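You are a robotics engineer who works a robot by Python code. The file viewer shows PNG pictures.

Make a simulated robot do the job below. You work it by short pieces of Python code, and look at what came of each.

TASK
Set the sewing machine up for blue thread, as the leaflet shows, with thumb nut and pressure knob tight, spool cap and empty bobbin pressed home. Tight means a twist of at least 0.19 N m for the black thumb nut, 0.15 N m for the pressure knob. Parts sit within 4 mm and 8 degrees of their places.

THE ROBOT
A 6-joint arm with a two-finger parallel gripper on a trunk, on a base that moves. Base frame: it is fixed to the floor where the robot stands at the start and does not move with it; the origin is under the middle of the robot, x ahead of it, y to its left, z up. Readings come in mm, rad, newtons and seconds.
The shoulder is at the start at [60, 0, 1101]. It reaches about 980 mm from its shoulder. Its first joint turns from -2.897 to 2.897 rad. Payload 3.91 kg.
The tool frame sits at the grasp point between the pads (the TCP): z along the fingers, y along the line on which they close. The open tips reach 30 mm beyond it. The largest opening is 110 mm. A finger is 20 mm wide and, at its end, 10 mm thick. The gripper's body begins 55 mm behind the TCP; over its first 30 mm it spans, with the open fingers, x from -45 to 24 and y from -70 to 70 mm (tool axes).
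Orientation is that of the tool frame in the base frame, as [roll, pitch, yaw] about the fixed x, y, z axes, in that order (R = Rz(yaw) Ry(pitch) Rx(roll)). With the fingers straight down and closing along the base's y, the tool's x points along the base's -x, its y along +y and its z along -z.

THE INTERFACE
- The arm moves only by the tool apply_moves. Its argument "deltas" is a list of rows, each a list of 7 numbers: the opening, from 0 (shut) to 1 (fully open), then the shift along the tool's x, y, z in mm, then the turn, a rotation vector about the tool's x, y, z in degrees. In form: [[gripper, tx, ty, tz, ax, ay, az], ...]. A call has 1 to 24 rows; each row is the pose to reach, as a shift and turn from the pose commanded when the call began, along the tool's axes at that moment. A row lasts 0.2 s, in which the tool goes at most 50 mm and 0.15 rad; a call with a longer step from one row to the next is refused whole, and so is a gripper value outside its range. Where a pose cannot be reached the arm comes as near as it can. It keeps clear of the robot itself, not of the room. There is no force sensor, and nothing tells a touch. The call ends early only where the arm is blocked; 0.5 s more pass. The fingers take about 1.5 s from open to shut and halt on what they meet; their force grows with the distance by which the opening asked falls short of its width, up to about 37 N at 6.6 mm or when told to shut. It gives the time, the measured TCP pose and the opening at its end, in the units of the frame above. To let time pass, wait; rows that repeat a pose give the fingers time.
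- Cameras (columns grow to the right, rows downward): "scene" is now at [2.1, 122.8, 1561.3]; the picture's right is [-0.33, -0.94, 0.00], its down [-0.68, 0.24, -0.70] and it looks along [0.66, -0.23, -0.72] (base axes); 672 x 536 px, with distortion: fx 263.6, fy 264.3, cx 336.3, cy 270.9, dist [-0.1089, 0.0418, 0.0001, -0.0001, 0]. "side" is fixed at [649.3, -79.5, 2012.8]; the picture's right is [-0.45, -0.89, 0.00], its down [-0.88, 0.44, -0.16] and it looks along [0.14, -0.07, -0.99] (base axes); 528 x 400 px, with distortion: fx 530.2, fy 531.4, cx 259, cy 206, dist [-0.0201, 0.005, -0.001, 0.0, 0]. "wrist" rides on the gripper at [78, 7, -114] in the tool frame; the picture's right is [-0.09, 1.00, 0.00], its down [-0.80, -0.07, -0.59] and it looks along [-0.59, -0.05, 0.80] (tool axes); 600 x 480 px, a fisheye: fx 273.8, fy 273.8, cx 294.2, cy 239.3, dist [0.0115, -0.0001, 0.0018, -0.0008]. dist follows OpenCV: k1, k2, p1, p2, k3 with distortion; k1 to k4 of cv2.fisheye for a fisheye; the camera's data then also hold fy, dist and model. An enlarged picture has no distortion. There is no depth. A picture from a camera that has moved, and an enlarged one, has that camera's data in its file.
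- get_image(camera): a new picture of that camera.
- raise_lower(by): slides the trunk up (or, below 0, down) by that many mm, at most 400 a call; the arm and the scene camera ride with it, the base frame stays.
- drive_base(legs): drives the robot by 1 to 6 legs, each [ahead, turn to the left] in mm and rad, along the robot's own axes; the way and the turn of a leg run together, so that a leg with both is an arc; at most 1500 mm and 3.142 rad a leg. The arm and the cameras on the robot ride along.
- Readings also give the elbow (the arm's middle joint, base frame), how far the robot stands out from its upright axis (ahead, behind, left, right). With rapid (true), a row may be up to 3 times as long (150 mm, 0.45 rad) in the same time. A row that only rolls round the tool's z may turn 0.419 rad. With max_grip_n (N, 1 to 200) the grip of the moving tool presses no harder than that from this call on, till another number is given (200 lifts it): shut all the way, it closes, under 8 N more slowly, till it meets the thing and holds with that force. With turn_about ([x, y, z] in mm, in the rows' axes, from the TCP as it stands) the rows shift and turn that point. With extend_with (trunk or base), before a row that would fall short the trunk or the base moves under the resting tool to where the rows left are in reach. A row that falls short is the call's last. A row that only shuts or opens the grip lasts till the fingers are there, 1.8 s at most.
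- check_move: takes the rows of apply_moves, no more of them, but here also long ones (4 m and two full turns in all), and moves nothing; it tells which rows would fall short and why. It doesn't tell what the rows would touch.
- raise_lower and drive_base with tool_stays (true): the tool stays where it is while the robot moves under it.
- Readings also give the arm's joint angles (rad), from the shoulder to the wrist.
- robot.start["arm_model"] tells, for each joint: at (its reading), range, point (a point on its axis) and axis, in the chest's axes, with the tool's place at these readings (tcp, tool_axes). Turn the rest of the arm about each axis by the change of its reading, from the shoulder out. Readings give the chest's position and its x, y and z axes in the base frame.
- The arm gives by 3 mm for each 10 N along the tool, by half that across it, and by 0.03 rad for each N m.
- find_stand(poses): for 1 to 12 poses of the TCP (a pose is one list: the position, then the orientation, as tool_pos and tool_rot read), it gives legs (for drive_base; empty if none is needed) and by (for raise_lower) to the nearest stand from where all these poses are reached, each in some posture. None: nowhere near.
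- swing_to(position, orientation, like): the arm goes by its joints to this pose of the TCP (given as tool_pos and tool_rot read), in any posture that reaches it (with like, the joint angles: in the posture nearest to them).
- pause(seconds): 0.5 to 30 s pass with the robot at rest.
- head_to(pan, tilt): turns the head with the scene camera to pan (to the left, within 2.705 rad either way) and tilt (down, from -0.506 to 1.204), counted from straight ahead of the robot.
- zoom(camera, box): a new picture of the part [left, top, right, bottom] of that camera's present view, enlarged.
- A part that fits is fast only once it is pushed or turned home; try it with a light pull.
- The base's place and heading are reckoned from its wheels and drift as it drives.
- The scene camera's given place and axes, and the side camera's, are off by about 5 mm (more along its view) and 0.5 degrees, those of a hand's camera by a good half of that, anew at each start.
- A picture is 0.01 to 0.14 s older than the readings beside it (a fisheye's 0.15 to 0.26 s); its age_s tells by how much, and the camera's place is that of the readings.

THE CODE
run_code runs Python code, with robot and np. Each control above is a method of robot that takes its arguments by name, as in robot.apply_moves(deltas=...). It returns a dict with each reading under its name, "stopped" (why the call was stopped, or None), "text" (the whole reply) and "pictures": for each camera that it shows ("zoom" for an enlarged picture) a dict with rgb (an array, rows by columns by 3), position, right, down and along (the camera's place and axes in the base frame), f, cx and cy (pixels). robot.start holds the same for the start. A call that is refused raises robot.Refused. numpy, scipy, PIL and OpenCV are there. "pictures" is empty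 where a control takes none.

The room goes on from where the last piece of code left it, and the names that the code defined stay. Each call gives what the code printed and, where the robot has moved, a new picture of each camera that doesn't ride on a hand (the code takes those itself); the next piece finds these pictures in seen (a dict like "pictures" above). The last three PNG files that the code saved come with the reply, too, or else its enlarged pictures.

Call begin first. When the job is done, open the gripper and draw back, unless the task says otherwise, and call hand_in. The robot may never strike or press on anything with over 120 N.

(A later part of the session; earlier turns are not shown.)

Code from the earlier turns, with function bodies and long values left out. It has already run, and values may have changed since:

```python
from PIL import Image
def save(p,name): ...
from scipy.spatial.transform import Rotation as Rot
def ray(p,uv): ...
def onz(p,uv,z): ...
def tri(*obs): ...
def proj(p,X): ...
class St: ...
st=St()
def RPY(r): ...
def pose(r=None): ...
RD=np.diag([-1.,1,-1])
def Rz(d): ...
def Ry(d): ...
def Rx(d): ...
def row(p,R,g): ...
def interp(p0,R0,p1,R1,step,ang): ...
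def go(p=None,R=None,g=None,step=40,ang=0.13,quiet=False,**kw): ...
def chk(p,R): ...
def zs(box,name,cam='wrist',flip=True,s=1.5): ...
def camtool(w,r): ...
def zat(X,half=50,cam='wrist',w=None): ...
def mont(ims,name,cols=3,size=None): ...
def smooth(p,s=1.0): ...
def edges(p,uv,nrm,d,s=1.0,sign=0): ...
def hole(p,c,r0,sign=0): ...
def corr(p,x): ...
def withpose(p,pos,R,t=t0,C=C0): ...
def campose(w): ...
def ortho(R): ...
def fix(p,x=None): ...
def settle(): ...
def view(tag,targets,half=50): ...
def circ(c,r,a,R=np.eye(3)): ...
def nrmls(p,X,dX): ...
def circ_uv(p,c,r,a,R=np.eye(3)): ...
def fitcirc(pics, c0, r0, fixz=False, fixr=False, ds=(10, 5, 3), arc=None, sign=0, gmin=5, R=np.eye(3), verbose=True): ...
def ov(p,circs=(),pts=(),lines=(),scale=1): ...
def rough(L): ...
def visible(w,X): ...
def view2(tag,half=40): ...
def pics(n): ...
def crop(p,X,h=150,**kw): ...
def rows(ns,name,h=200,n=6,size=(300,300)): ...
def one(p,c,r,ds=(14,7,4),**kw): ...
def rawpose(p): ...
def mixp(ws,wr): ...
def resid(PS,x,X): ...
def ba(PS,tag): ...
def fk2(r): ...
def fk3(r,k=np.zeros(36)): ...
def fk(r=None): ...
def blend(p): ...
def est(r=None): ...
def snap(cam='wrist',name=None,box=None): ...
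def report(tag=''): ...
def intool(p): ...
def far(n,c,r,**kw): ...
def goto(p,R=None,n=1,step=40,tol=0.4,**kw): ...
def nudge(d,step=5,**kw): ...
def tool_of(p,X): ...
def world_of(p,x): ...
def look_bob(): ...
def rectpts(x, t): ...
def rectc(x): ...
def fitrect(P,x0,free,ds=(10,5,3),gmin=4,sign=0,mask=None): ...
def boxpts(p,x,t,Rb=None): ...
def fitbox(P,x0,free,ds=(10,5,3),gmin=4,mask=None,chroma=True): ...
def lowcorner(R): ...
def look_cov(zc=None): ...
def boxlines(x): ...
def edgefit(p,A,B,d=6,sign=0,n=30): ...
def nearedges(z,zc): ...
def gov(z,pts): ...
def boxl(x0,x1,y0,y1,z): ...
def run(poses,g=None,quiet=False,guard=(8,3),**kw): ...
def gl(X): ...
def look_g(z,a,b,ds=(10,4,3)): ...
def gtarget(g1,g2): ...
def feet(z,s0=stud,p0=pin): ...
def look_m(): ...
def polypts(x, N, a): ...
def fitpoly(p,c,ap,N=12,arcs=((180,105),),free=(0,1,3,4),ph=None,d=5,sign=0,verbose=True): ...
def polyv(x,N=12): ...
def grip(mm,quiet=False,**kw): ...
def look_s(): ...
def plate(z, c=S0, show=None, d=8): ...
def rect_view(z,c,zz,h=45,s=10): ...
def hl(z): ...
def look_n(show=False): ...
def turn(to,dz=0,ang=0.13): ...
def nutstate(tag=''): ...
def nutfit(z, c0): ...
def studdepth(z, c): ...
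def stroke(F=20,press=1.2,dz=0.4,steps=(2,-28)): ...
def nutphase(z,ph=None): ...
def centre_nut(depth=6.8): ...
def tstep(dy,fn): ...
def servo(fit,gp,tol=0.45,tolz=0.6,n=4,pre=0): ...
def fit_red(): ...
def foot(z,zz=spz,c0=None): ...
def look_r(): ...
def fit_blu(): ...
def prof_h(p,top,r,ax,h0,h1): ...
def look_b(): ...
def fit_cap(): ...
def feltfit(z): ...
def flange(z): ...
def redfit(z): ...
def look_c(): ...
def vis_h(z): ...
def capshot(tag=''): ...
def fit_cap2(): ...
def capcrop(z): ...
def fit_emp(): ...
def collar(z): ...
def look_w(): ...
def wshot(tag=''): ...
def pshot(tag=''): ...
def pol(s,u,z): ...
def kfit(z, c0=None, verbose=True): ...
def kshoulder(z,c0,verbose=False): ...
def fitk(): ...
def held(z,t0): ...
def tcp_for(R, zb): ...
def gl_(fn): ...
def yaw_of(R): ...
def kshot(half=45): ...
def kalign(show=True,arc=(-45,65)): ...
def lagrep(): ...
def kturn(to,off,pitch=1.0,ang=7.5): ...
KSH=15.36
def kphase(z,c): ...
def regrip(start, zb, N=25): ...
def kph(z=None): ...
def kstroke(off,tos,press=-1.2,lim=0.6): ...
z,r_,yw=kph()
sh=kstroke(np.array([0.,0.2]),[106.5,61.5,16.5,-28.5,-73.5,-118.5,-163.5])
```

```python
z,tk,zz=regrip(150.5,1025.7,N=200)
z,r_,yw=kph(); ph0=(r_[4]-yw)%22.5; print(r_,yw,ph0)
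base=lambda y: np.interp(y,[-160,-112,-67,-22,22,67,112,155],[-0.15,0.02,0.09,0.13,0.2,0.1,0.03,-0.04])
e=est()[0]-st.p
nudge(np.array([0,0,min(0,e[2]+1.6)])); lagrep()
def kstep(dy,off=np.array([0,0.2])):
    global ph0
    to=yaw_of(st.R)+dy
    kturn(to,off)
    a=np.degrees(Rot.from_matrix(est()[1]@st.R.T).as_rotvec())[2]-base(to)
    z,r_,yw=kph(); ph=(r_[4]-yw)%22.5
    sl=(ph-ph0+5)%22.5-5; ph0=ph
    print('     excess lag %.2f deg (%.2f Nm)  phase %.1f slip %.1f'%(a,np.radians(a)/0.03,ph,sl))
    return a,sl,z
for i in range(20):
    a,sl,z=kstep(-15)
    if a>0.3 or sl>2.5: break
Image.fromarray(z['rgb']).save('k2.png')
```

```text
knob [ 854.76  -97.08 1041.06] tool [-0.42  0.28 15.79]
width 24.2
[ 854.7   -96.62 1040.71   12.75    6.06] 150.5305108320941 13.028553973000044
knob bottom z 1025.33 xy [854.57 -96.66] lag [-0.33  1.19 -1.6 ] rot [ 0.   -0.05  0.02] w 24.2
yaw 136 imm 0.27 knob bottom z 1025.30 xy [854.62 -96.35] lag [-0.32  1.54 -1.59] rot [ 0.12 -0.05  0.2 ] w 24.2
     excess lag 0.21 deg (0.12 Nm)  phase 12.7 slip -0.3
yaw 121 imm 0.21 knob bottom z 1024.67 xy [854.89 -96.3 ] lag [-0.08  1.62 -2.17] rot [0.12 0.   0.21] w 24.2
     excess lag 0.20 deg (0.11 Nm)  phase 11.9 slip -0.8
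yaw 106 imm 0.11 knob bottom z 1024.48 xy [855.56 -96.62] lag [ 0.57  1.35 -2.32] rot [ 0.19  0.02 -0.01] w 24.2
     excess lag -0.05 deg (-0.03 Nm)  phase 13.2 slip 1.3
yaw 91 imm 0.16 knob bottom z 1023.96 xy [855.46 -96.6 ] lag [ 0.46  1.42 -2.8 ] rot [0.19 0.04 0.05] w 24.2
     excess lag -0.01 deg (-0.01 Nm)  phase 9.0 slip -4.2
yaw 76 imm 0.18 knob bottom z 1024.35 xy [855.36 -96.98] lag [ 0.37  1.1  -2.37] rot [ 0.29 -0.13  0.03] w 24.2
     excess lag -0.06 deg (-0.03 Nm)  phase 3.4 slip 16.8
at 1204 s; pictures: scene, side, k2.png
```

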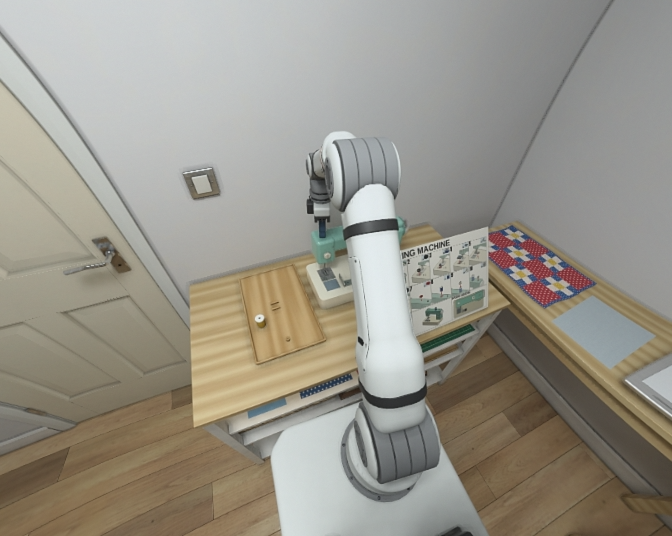

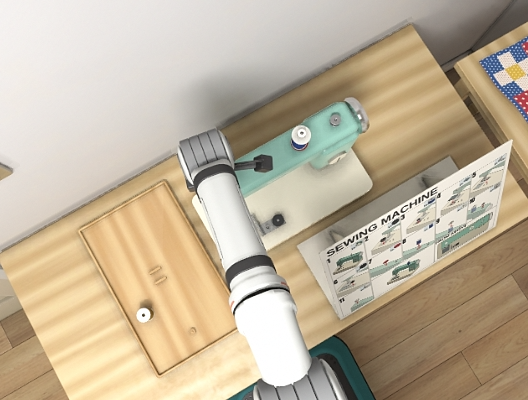

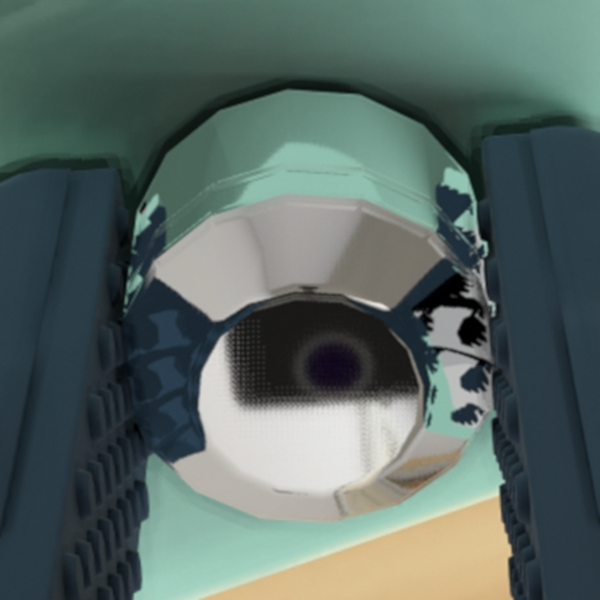

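```python
from scipy.ndimage import map_coordinates as mc_, gaussian_filter as gf_
def kph2(z=None,dbg=False):
    if z is None: z=kshot(35)
    g=gf_(z['rgb'].astype(float).mean(2),1.2)
    # outline of the lower edge on the camera side, in tool coordinates
    tk,ck=held(z,[0,0.2,15.94])
    th=np.arange(-52,52.1,1.0); rr=np.arange(10.5,15.5,0.03); rs=[]
    for a in th:
        P=np.array([world_of(z,[tk[0]+q*np.cos(np.radians(a)),tk[1]+q*np.sin(np.radians(a)),31.3]) for q in (rr[0],rr[-1])])
        U=proj(z,P); s_=np.linspace(0,1,len(rr))[:,None]; U=U[0]*(1-s_)+U[1]*s_
        v=mc_(g,[U[:,1],U[:,0]],order=1); dv=-np.gradient(v); rs.append(rr[np.argmax(dv)])
    rs=np.array(rs); best=[]
    A=np.stack([np.ones_like(th),np.cos(np.radians(th)),np.sin(np.radians(th))],1)
    for ph in np.arange(0,22.5,0.1):
        m=12.75/np.cos(np.radians((th-ph+11.25)%22.5-11.25))
        w_=np.ones_like(th)
        for _ in range(3):
            co=np.linalg.lstsq(A*w_[:,None],(rs-m)*w_,rcond=None)[0]; e=rs-m-A@co; w_=1/np.sqrt(1+(e/0.08)**2)
        best.append((np.mean(np.log1p((e/0.08)**2)),ph))
    b=min(best)
    return z,(-b[1])%22.5,b[0]
z,ph0,q=kph2(z); print(ph0,q)
z,ph0,q=kph2(); print(ph0,q)
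def kstep(dy,off=np.array([0,0.2])):
    global ph0
    to=yaw_of(st.R)+dy
    kturn(to,off)
    a=np.degrees(Rot.from_matrix(est()[1]@st.R.T).as_rotvec())[2]-base(to)
    z,ph,q=kph2()
    sl=(ph-ph0+5)%22.5-5; ph0=ph
    print('     excess lag %.2f deg (%.2f Nm)  phase %.1f (q %.2f) slip %.1f'%(a,np.radians(a)/0.03,ph,q,sl))
    return a,sl,z
for i in range(15):
    a,sl,z=kstep(-15)
    if a>0.3 or sl>2.5: break
Image.fromarray(z['rgb']).save('k2.png')
```

```text
11.5 0.12605384133358788
11.5 0.13851353529963062
yaw 61 imm 0.10 knob bottom z 1024.40 xy [855.85 -96.88] lag [ 0.88  1.25 -2.27] rot [ 0.33 -0.25  0.03] w 24.2
     excess lag -0.08 deg (-0.05 Nm)  phase 12.0 (q 0.10) slip 0.5
yaw 46 imm -0.02 knob bottom z 1024.64 xy [855.93 -96.54] lag [ 0.99  1.62 -1.99] rot [ 0.16 -0.22 -0.02] w 24.2
     excess lag -0.17 deg (-0.10 Nm)  phase 12.0 (q 0.11) slip 0.0
yaw 31 imm 0.07 knob bottom z 1025.13 xy [856.46 -96.68] lag [ 1.56  1.52 -1.46] rot [ 0.1  -0.23 -0.15] w 24.2
     excess lag -0.33 deg (-0.19 Nm)  phase 12.4 (q 0.11) slip 0.4
yaw 16 imm -0.16 knob bottom z 1024.66 xy [856.62 -97.9 ] lag [ 1.77  0.32 -1.89] rot [ 0.14 -0.21 -0.16] w 24.2
     excess lag -0.35 deg (-0.20 Nm)  phase 13.1 (q 0.09) slip 0.7
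yaw 1 imm -0.04 knob bottom z 1024.17 xy [856.28 -98.08] lag [ 1.48  0.14 -2.34] rot [ 0.12 -0.19 -0.11] w 24.2
     excess lag -0.27 deg (-0.16 Nm)  phase 12.9 (q 0.12) slip -0.2
yaw -14 imm -0.00 knob bottom z 1024.53 xy [856.49 -97.29] lag [ 1.74  0.93 -1.94] rot [ 0.05 -0.35 -0.03] w 24.2
     excess lag -0.17 deg (-0.10 Nm)  phase 12.6 (q 0.11) slip -0.3
yaw -29 imm -0.02 knob bottom z 1024.63 xy [856.23 -97.64] lag [ 1.53  0.56 -1.8 ] rot [ 0.09 -0.08 -0.02] w 24.2
     excess lag -0.14 deg (-0.08 Nm)  phase 12.4 (q 0.09) slip -0.2
yaw -44 imm 0.40 knob bottom z 1024.11 xy [855.71 -97.56] lag [ 1.05  0.61 -2.27] rot [0.15 0.01 0.32] w 24.2
     excess lag 0.21 deg (0.12 Nm)  phase 12.2 (q 0.08) slip -0.2
yaw -59 imm 0.47 knob bottom z 1024.69 xy [855.51 -97.22] lag [ 0.89  0.91 -1.65] rot [-0.02 -0.27  0.35] w 24.6
     excess lag 0.26 deg (0.15 Nm)  phase 16.4 (q 0.10) slip 4.2
at 1215 s; pictures: scene, side, k2.png
```

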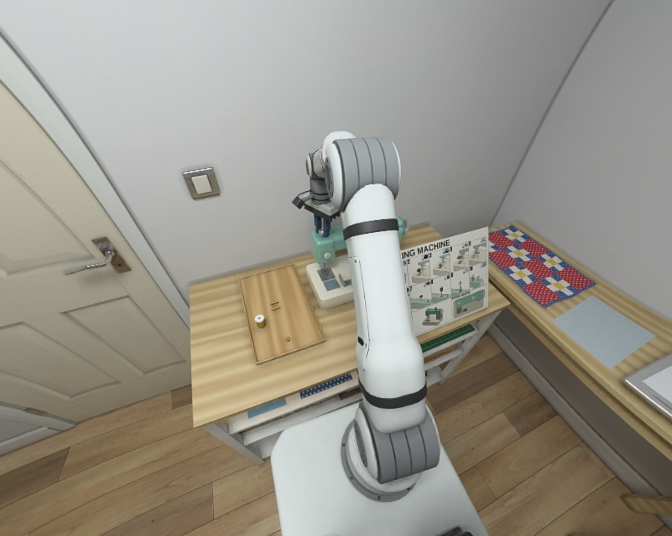

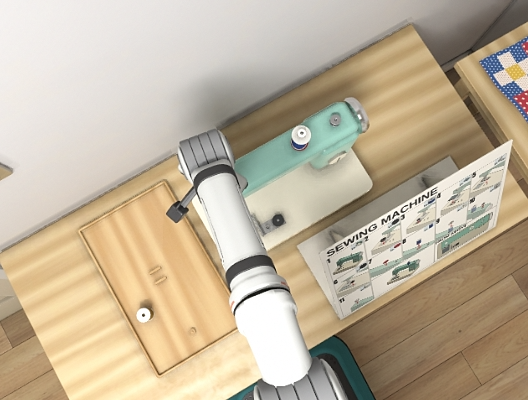

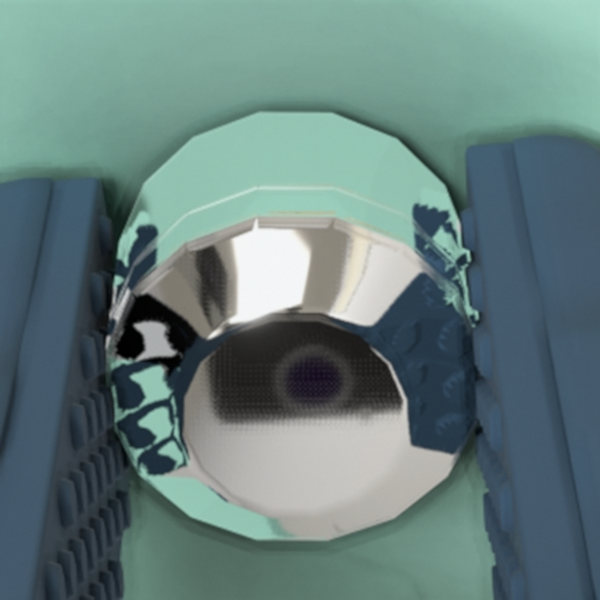

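```python
for i in range(6):
    a,sl,z=kstep(-3)
    print('     raw yaw lag (reading): %.2f'%(np.degrees(Rot.from_matrix(pose(st.r)[1]@st.R.T).as_rotvec())[2]), 'j6',st.r['joint angles'][6])
Image.fromarray(z['rgb']).save('k2.png')
```

```text
yaw -62 imm 0.28 knob bottom z 1024.55 xy [855.34 -97.54] lag [ 0.73  0.57 -1.78] rot [ 0.12 -0.06  0.17] w 24.6
     excess lag 0.07 deg (0.04 Nm)  phase 21.1 (q 0.47) slip 4.7
     raw yaw lag (reading): 0.19 j6 0.993
yaw -65 imm 0.57 knob bottom z 1025.18 xy [855.14 -97.53] lag [ 0.53  0.58 -1.15] rot [ 0.13 -0.14  0.45] w 24.7
     excess lag 0.36 deg (0.21 Nm)  phase 0.5 (q 0.45) slip 1.9
     raw yaw lag (reading): 0.44 j6 1.04
yaw -68 imm 0.50 knob bottom z 1024.75 xy [855.13 -97.15] lag [ 0.52  0.95 -1.56] rot [ 0.25 -0.14  0.38] w 24.7
     excess lag 0.30 deg (0.17 Nm)  phase 1.4 (q 0.49) slip 0.9
     raw yaw lag (reading): 0.40 j6 1.093
yaw -71 imm 0.60 knob bottom z 1024.73 xy [854.97 -96.86] lag [ 0.36  1.23 -1.58] rot [ 0.34 -0.2   0.56] w 24.9
     excess lag 0.47 deg (0.27 Nm)  phase 4.0 (q 0.53) slip 2.6
     raw yaw lag (reading): 0.53 j6 1.141
yaw -74 imm 0.47 knob bottom z 1024.49 xy [855.32 -96.57] lag [ 0.72  1.51 -1.81] rot [ 0.06 -0.33  0.47] w 25.0
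     excess lag 0.39 deg (0.23 Nm)  phase 7.5 (q 0.51) slip 3.5
     raw yaw lag (reading): 0.44 j6 1.199
yaw -77 imm 0.06 knob bottom z 1024.78 xy [855.14 -97.44] lag [ 0.54  0.63 -1.51] rot [ 0.15 -0.13  0.06] w 24.8
     excess lag -0.01 deg (-0.01 Nm)  phase 11.1 (q 0.11) slip 3.6
     raw yaw lag (reading): 0.12 j6 1.257
at 1222 s; pictures: scene, side, k2.png
```

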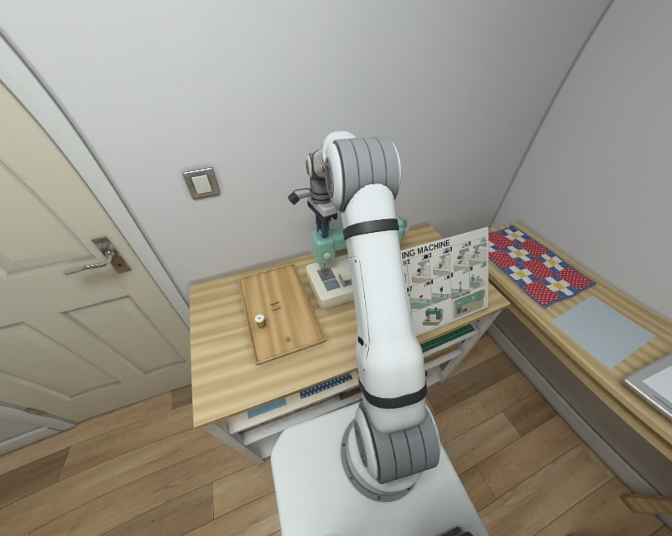

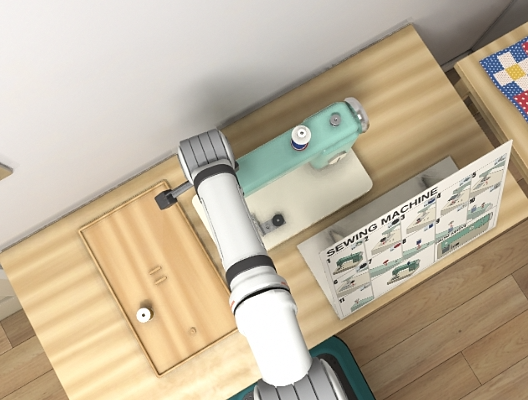

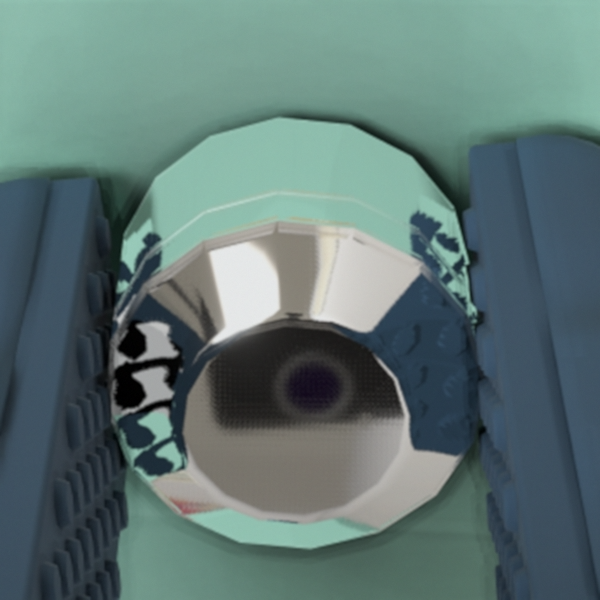

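```python
grip(36,quiet=True)
def absph():
    z,ph,q=kph2(); return z,(ph+yaw_of(z['fk'][1]))%22.5,ph,q
print('abs',absph()[1:])
def lagz():
    j=st.r['joint angles']
    return np.degrees(Rot.from_matrix(est()[1]@st.R.T).as_rotvec())[2]
def rot(dy):
    n=max(1,int(np.ceil(abs(dy)/7.5))); run([(st.p,Rz(dy*i/n)@st.R) for i in range(1,n+1)],quiet=True); settle()
rot(-30-yaw_of(st.R))
rot(-14.5); L=[(yaw_of(st.R),lagz())]
rot(-15); L.append((yaw_of(st.R),lagz()))
for i in range(6):
    rot(-3); L.append((yaw_of(st.R),lagz()))
print(np.round(L,2), np.mean(np.array(L)[:,1]))
z,ap,ph,q=absph(); print('abs',ap,ph,q)
Image.fromarray(z['rgb']).save('k2.png')
```

```text
abs (np.float64(1.1746772120820168), np.float64(11.1), np.float64(0.08490253548767089))
[[-44.5    0.03]
 [-59.5    0.1 ]
 [-62.5    0.03]
 [-65.5    0.  ]
 [-68.5    0.06]
 [-71.5    0.07]
 [-74.5    0.03]
 [-77.5    0.06]] 0.04933159610184797
abs 0.9522455915143837 10.899999999999999 0.07007349368037818
at 1234 s; pictures: scene, side, k2.png
```

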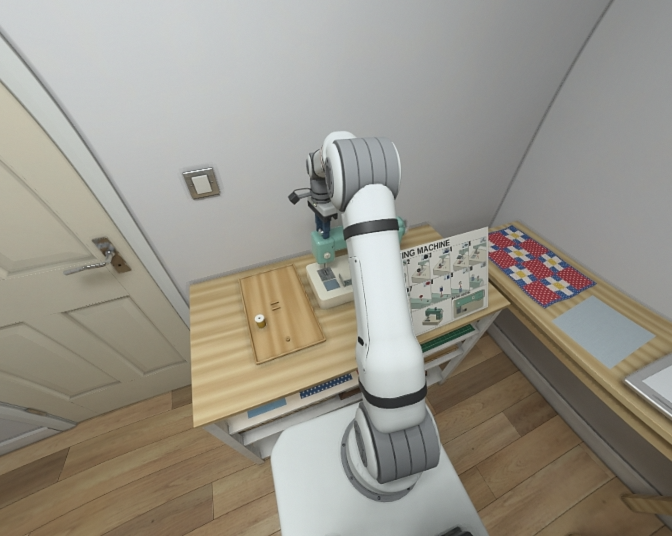

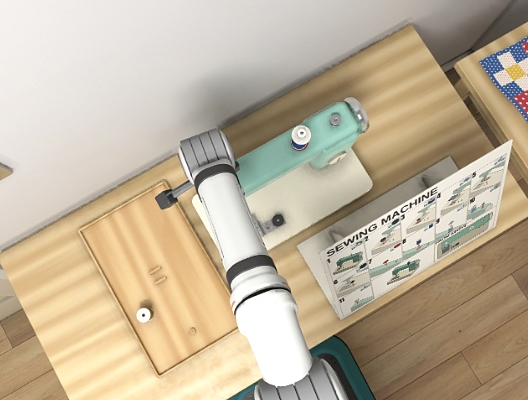

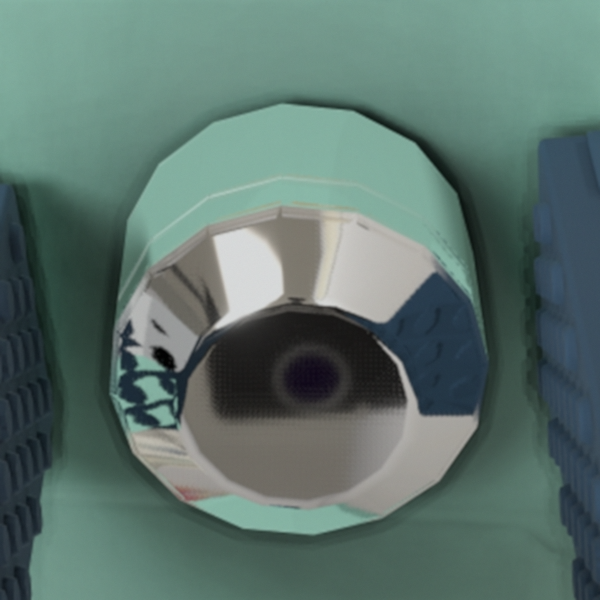

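```python
rot(-50-yaw_of(st.R)); rot(-4)
for i in range(3):
    z=kshot(35); c=kshoulder(z,[855.7,-97.1,1025+KSH]); t=tool_of(z,c)
    d=st.R@np.array([t[0],t[1]-0.2,t[2]-15.94]); print(np.round(c,2),np.round(t,2))
    if np.linalg.norm(d[:2])<0.5 and abs(d[2])<0.7: break
    nudge(0.65*d)
grip(0,max_grip_n=200); settle()
print('start lag %.2f'%lagz(), np.round(absph()[1:],2))
for i in range(7):
    run([(st.p,Rz(-2.5)@st.R)],quiet=True); l1=lagz(); settle(); l2=lagz()
    z,ap,ph,q=absph()
    print('yaw %.1f lag %.2f %.2f -> %.2f Nm; abs phase %.1f q %.2f w %.1f'%(yaw_of(st.R),l1,l2,np.radians(l2-0.05)/0.03,(ap+11)%22.5-11,q,st.r['width']))
```

```text
[ 855.59  -97.77 1040.36] [-0.61  0.38 15.53]
[ 856.29  -97.72 1040.36] [ 0.    1.   16.49]
[ 855.55  -96.57 1040.36] [ 1.9   0.98 15.75]
width 24.6
start lag -0.01 [0.86 9.9  0.09]
yaw -56.5 lag 1.09 1.09 -> 0.61 Nm; abs phase 0.6 q 0.08 w 24.6
yaw -59.0 lag 0.54 0.54 -> 0.28 Nm; abs phase 0.9 q 0.12 w 24.6
yaw -61.5 lag 0.59 0.51 -> 0.27 Nm; abs phase 1.9 q 0.46 w 24.4
yaw -64.0 lag 0.58 0.58 -> 0.31 Nm; abs phase 3.1 q 0.48 w 24.4
yaw -66.5 lag 0.89 0.77 -> 0.42 Nm; abs phase 1.3 q 0.44 w 24.6
yaw -69.0 lag 0.76 0.72 -> 0.39 Nm; abs phase 1.6 q 0.45 w 25.1
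yaw -71.5 lag 0.79 0.67 -> 0.36 Nm; abs phase 0.7 q 0.53 w 24.5
at 1249 s; pictures: scene, side, 2520_zoom.png, 2524_zoom.png, 2528_zoom.png
```

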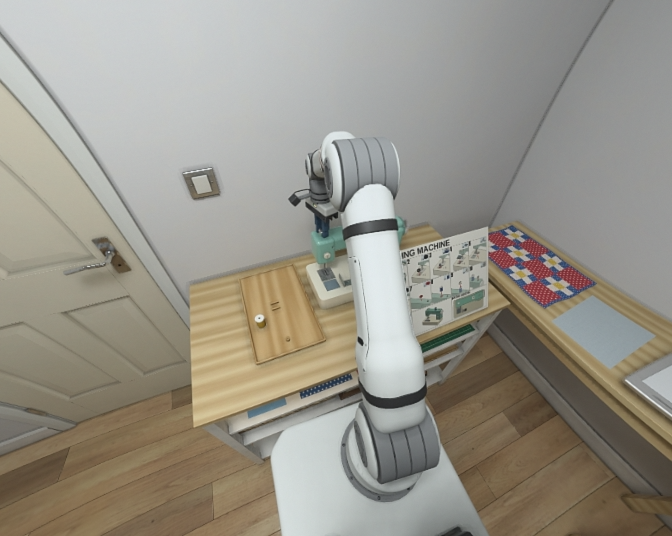

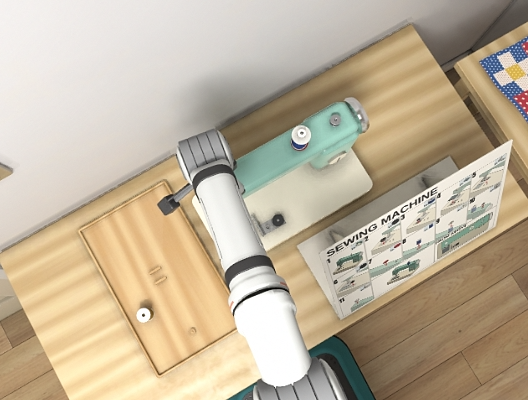

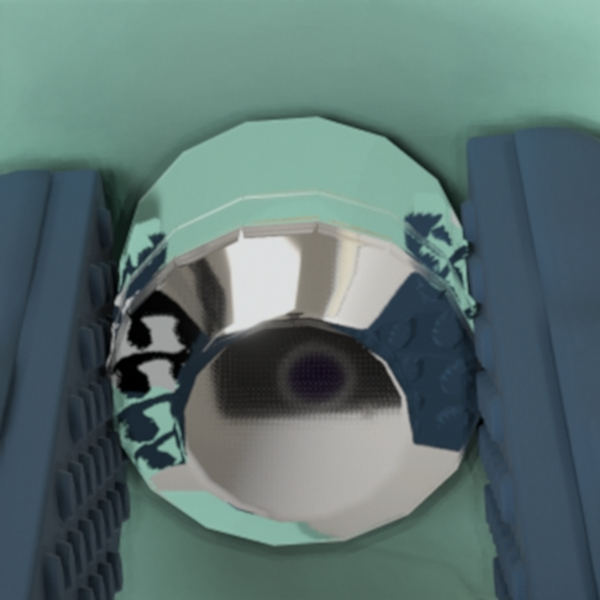

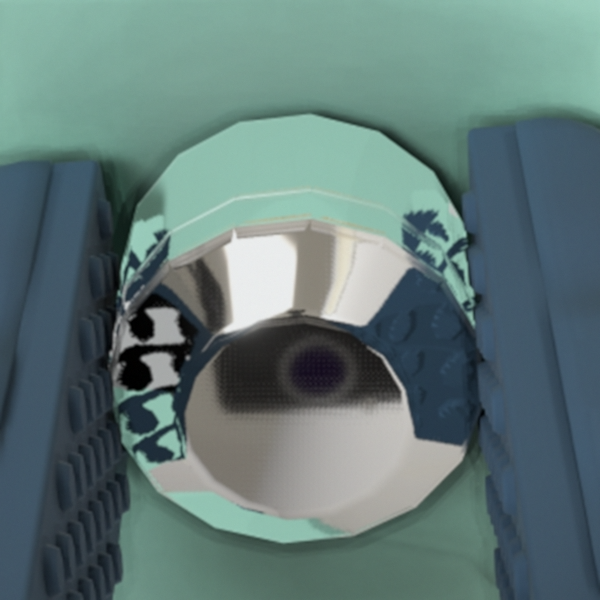

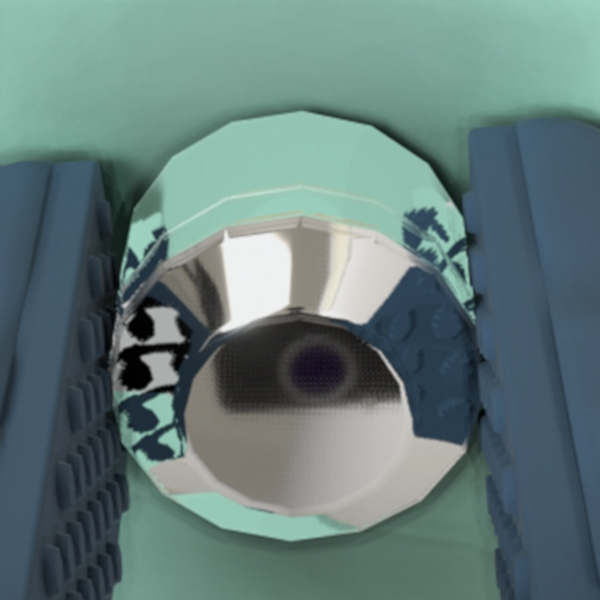

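```python
grip(44,quiet=True)
print('abs',np.round(absph()[1:],2))
go(st.p+[0,0,60.],step=15)
turn(0)
go(np.array([760,-96,1150.]),RD,quiet=True)
# tilt so that the wrist camera looks at the machine's top from the front
Rv=Ry(-35)@RD
print(chk(np.array([760,-96,1130.]),Rv)['text'])
goto(np.array([760,-96,1130.]),Rv)
F1=zat(np.array([856,-96.7,1035.]),30)
Fw=snap('wrist','fw.png')
Image.fromarray(ov(F1,circs=[(np.array([856,-96.8,1025.]),12.85),(np.array([856,-96.8,1040.3]),12.85),(np.array([856,-96.8,1045]),7.8)])).save('f1.png')
```

```text
abs [0.71 4.5  0.47]
 t 1251.8 est [ 854.39  -97.13 1116.64] err [-0.64 -0.41 -0.99] rerr [-0.07  0.05  0.2 ] w 44.1 j6 1.154
every row is in reach
every row is in reach
goto err [1.06 0.71 1.04] rerr [ 0.12  0.05 -0.04] j6 -0.351
at 1259 s; pictures: scene, side, fw.png, f1.png
```

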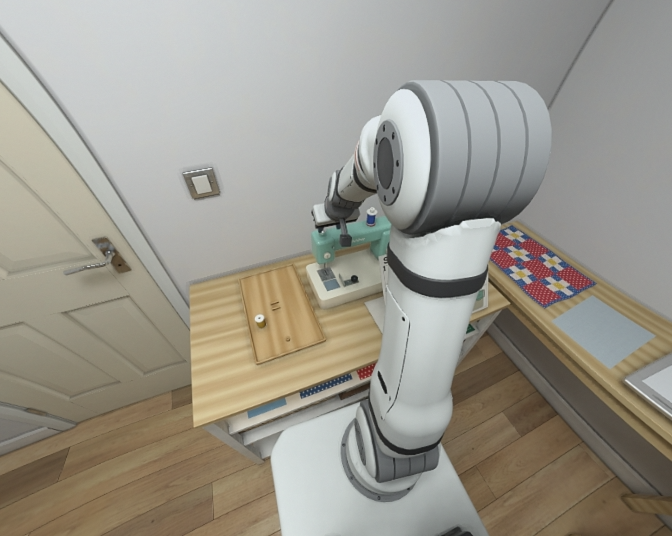

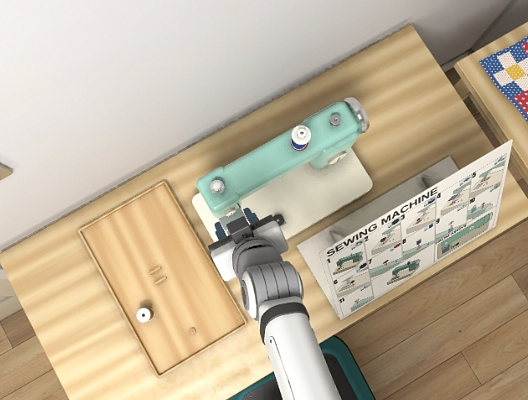

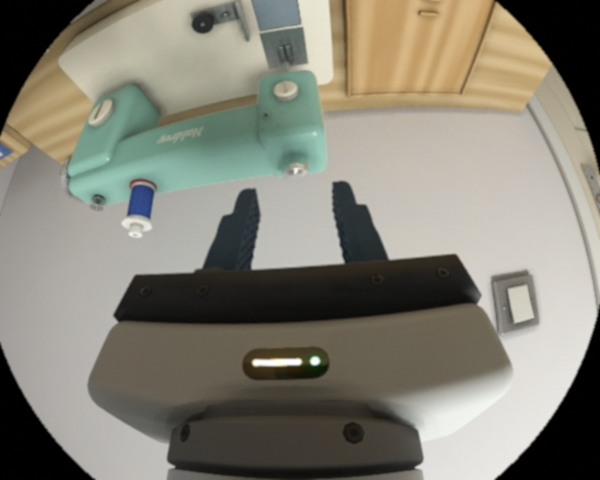

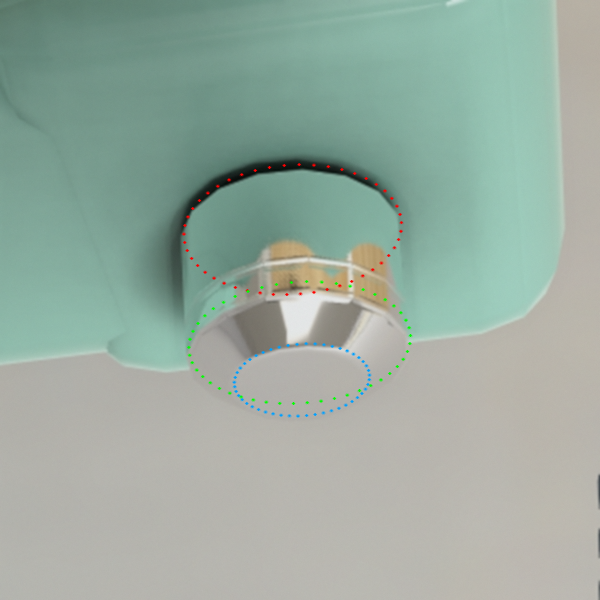

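```python
fl=lambda p: np.ascontiguousarray(p['rgb'][::-1,::-1])
A1=zat(np.array([867,-276,1055.]),45); A2=zat(np.array([872,-356,1035.]),25); A3=zat(np.array([810,-130,850.]),55)
go(np.array([700,-20,1180.]),Ry(-15)@RD,quiet=True)
go(np.array([640,150,1150.]),RD,quiet=True)
grip(110,quiet=True)
B1=robot.zoom(camera='scene',box=[295,195,425,315])['pictures']['zoom']
B2=robot.zoom(camera='side',box=[180,85,390,280])['pictures']['zoom']
mont([fl(A1),fl(A2),fl(A3)],'m.png',3)
Image.fromarray(B1['rgb']).save('b1.png'); Image.fromarray(B2['rgb']).save('b2.png')
```

```text
at 1263 s; pictures: scene, side, m.png, b1.png, b2.png
```

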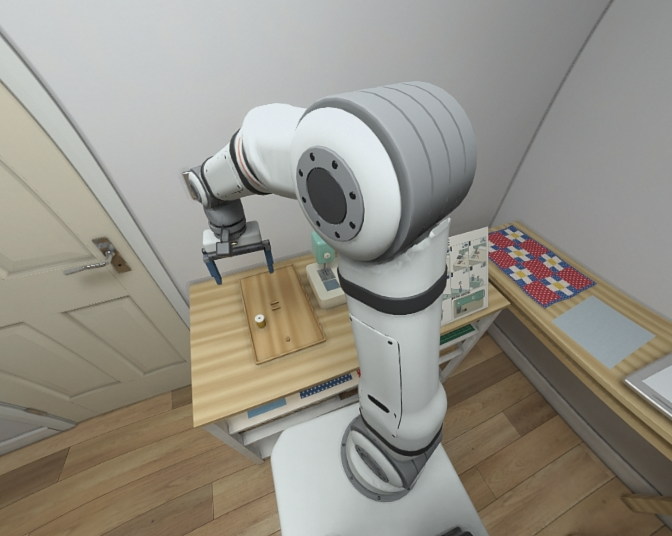

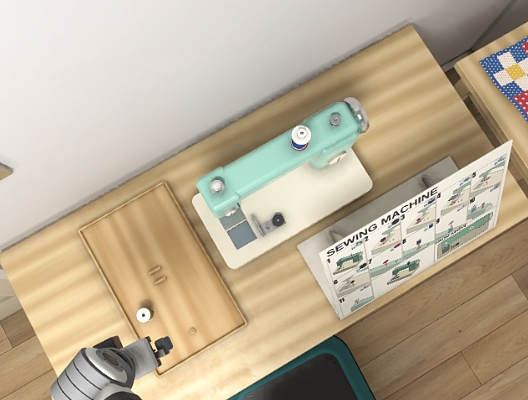

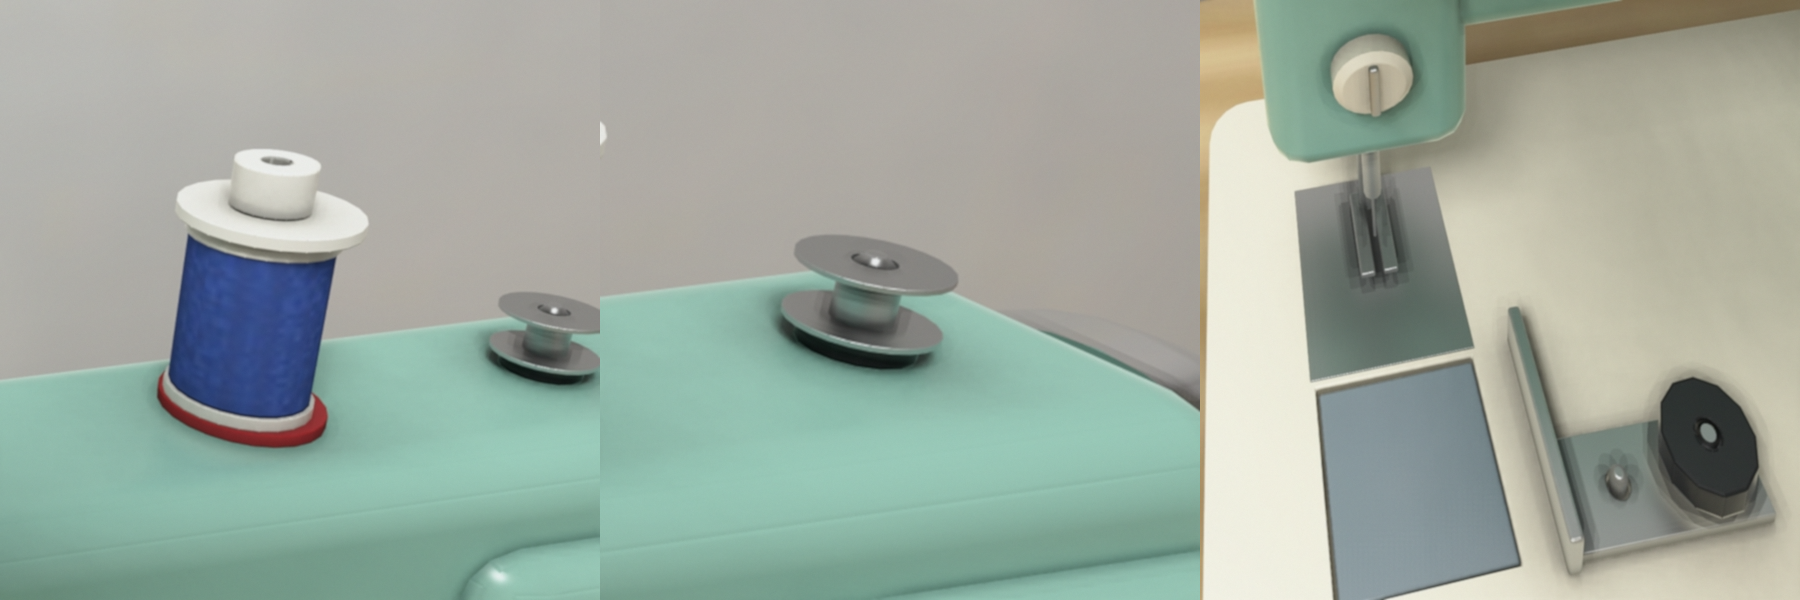

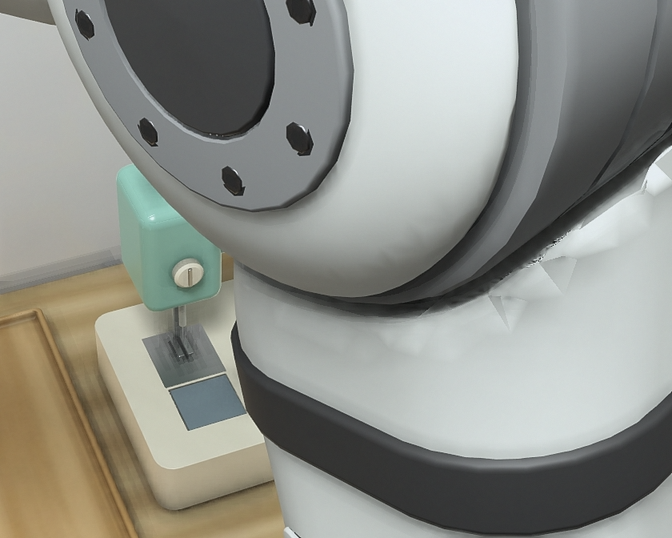

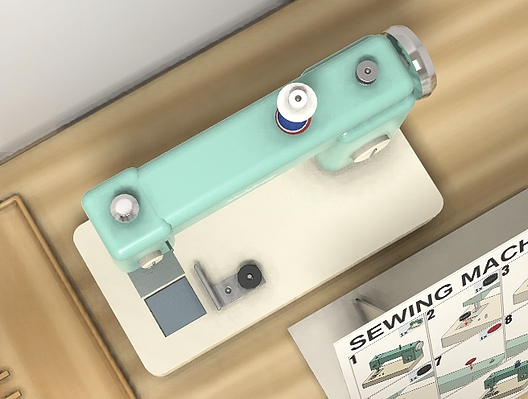

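```python
B3=robot.zoom(camera='side',box=[70,170,270,385])['pictures']['zoom']
B4=robot.zoom(camera='scene',box=[235,258,335,368])['pictures']['zoom']
Image.fromarray(B3['rgb']).save('b1.png'); Image.fromarray(B4['rgb']).save('b2.png')
report()
```

```text
t 1263.3 est [ 641.    149.7  1148.94] err [ 1.   -0.3  -1.06] rerr [-0.14 -0.01  0.12] w 109.4 j6 0.442
at 1263 s; pictures: b1.png, b2.png
```

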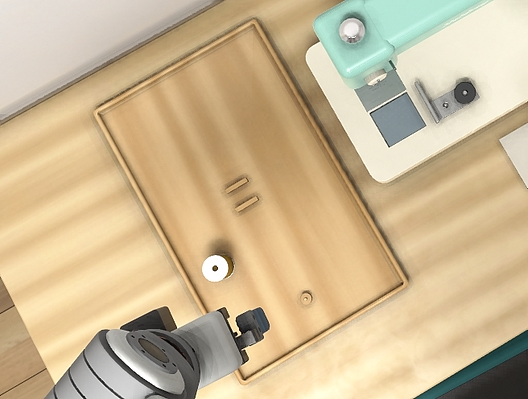

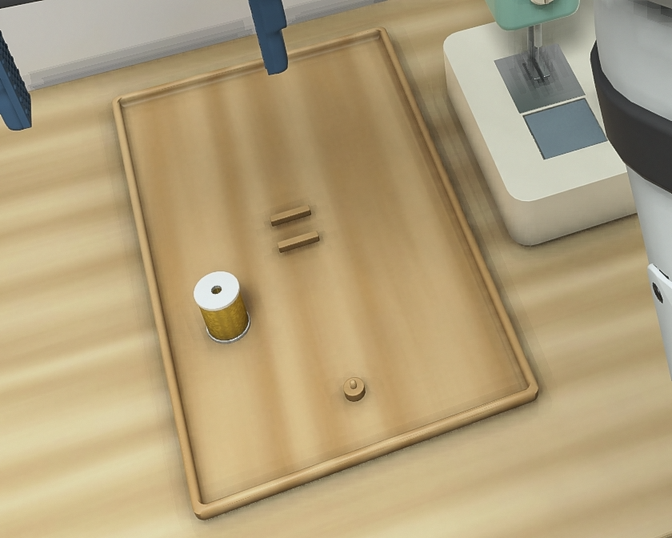

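Request:
hand_in()

```text
Handed in.
```

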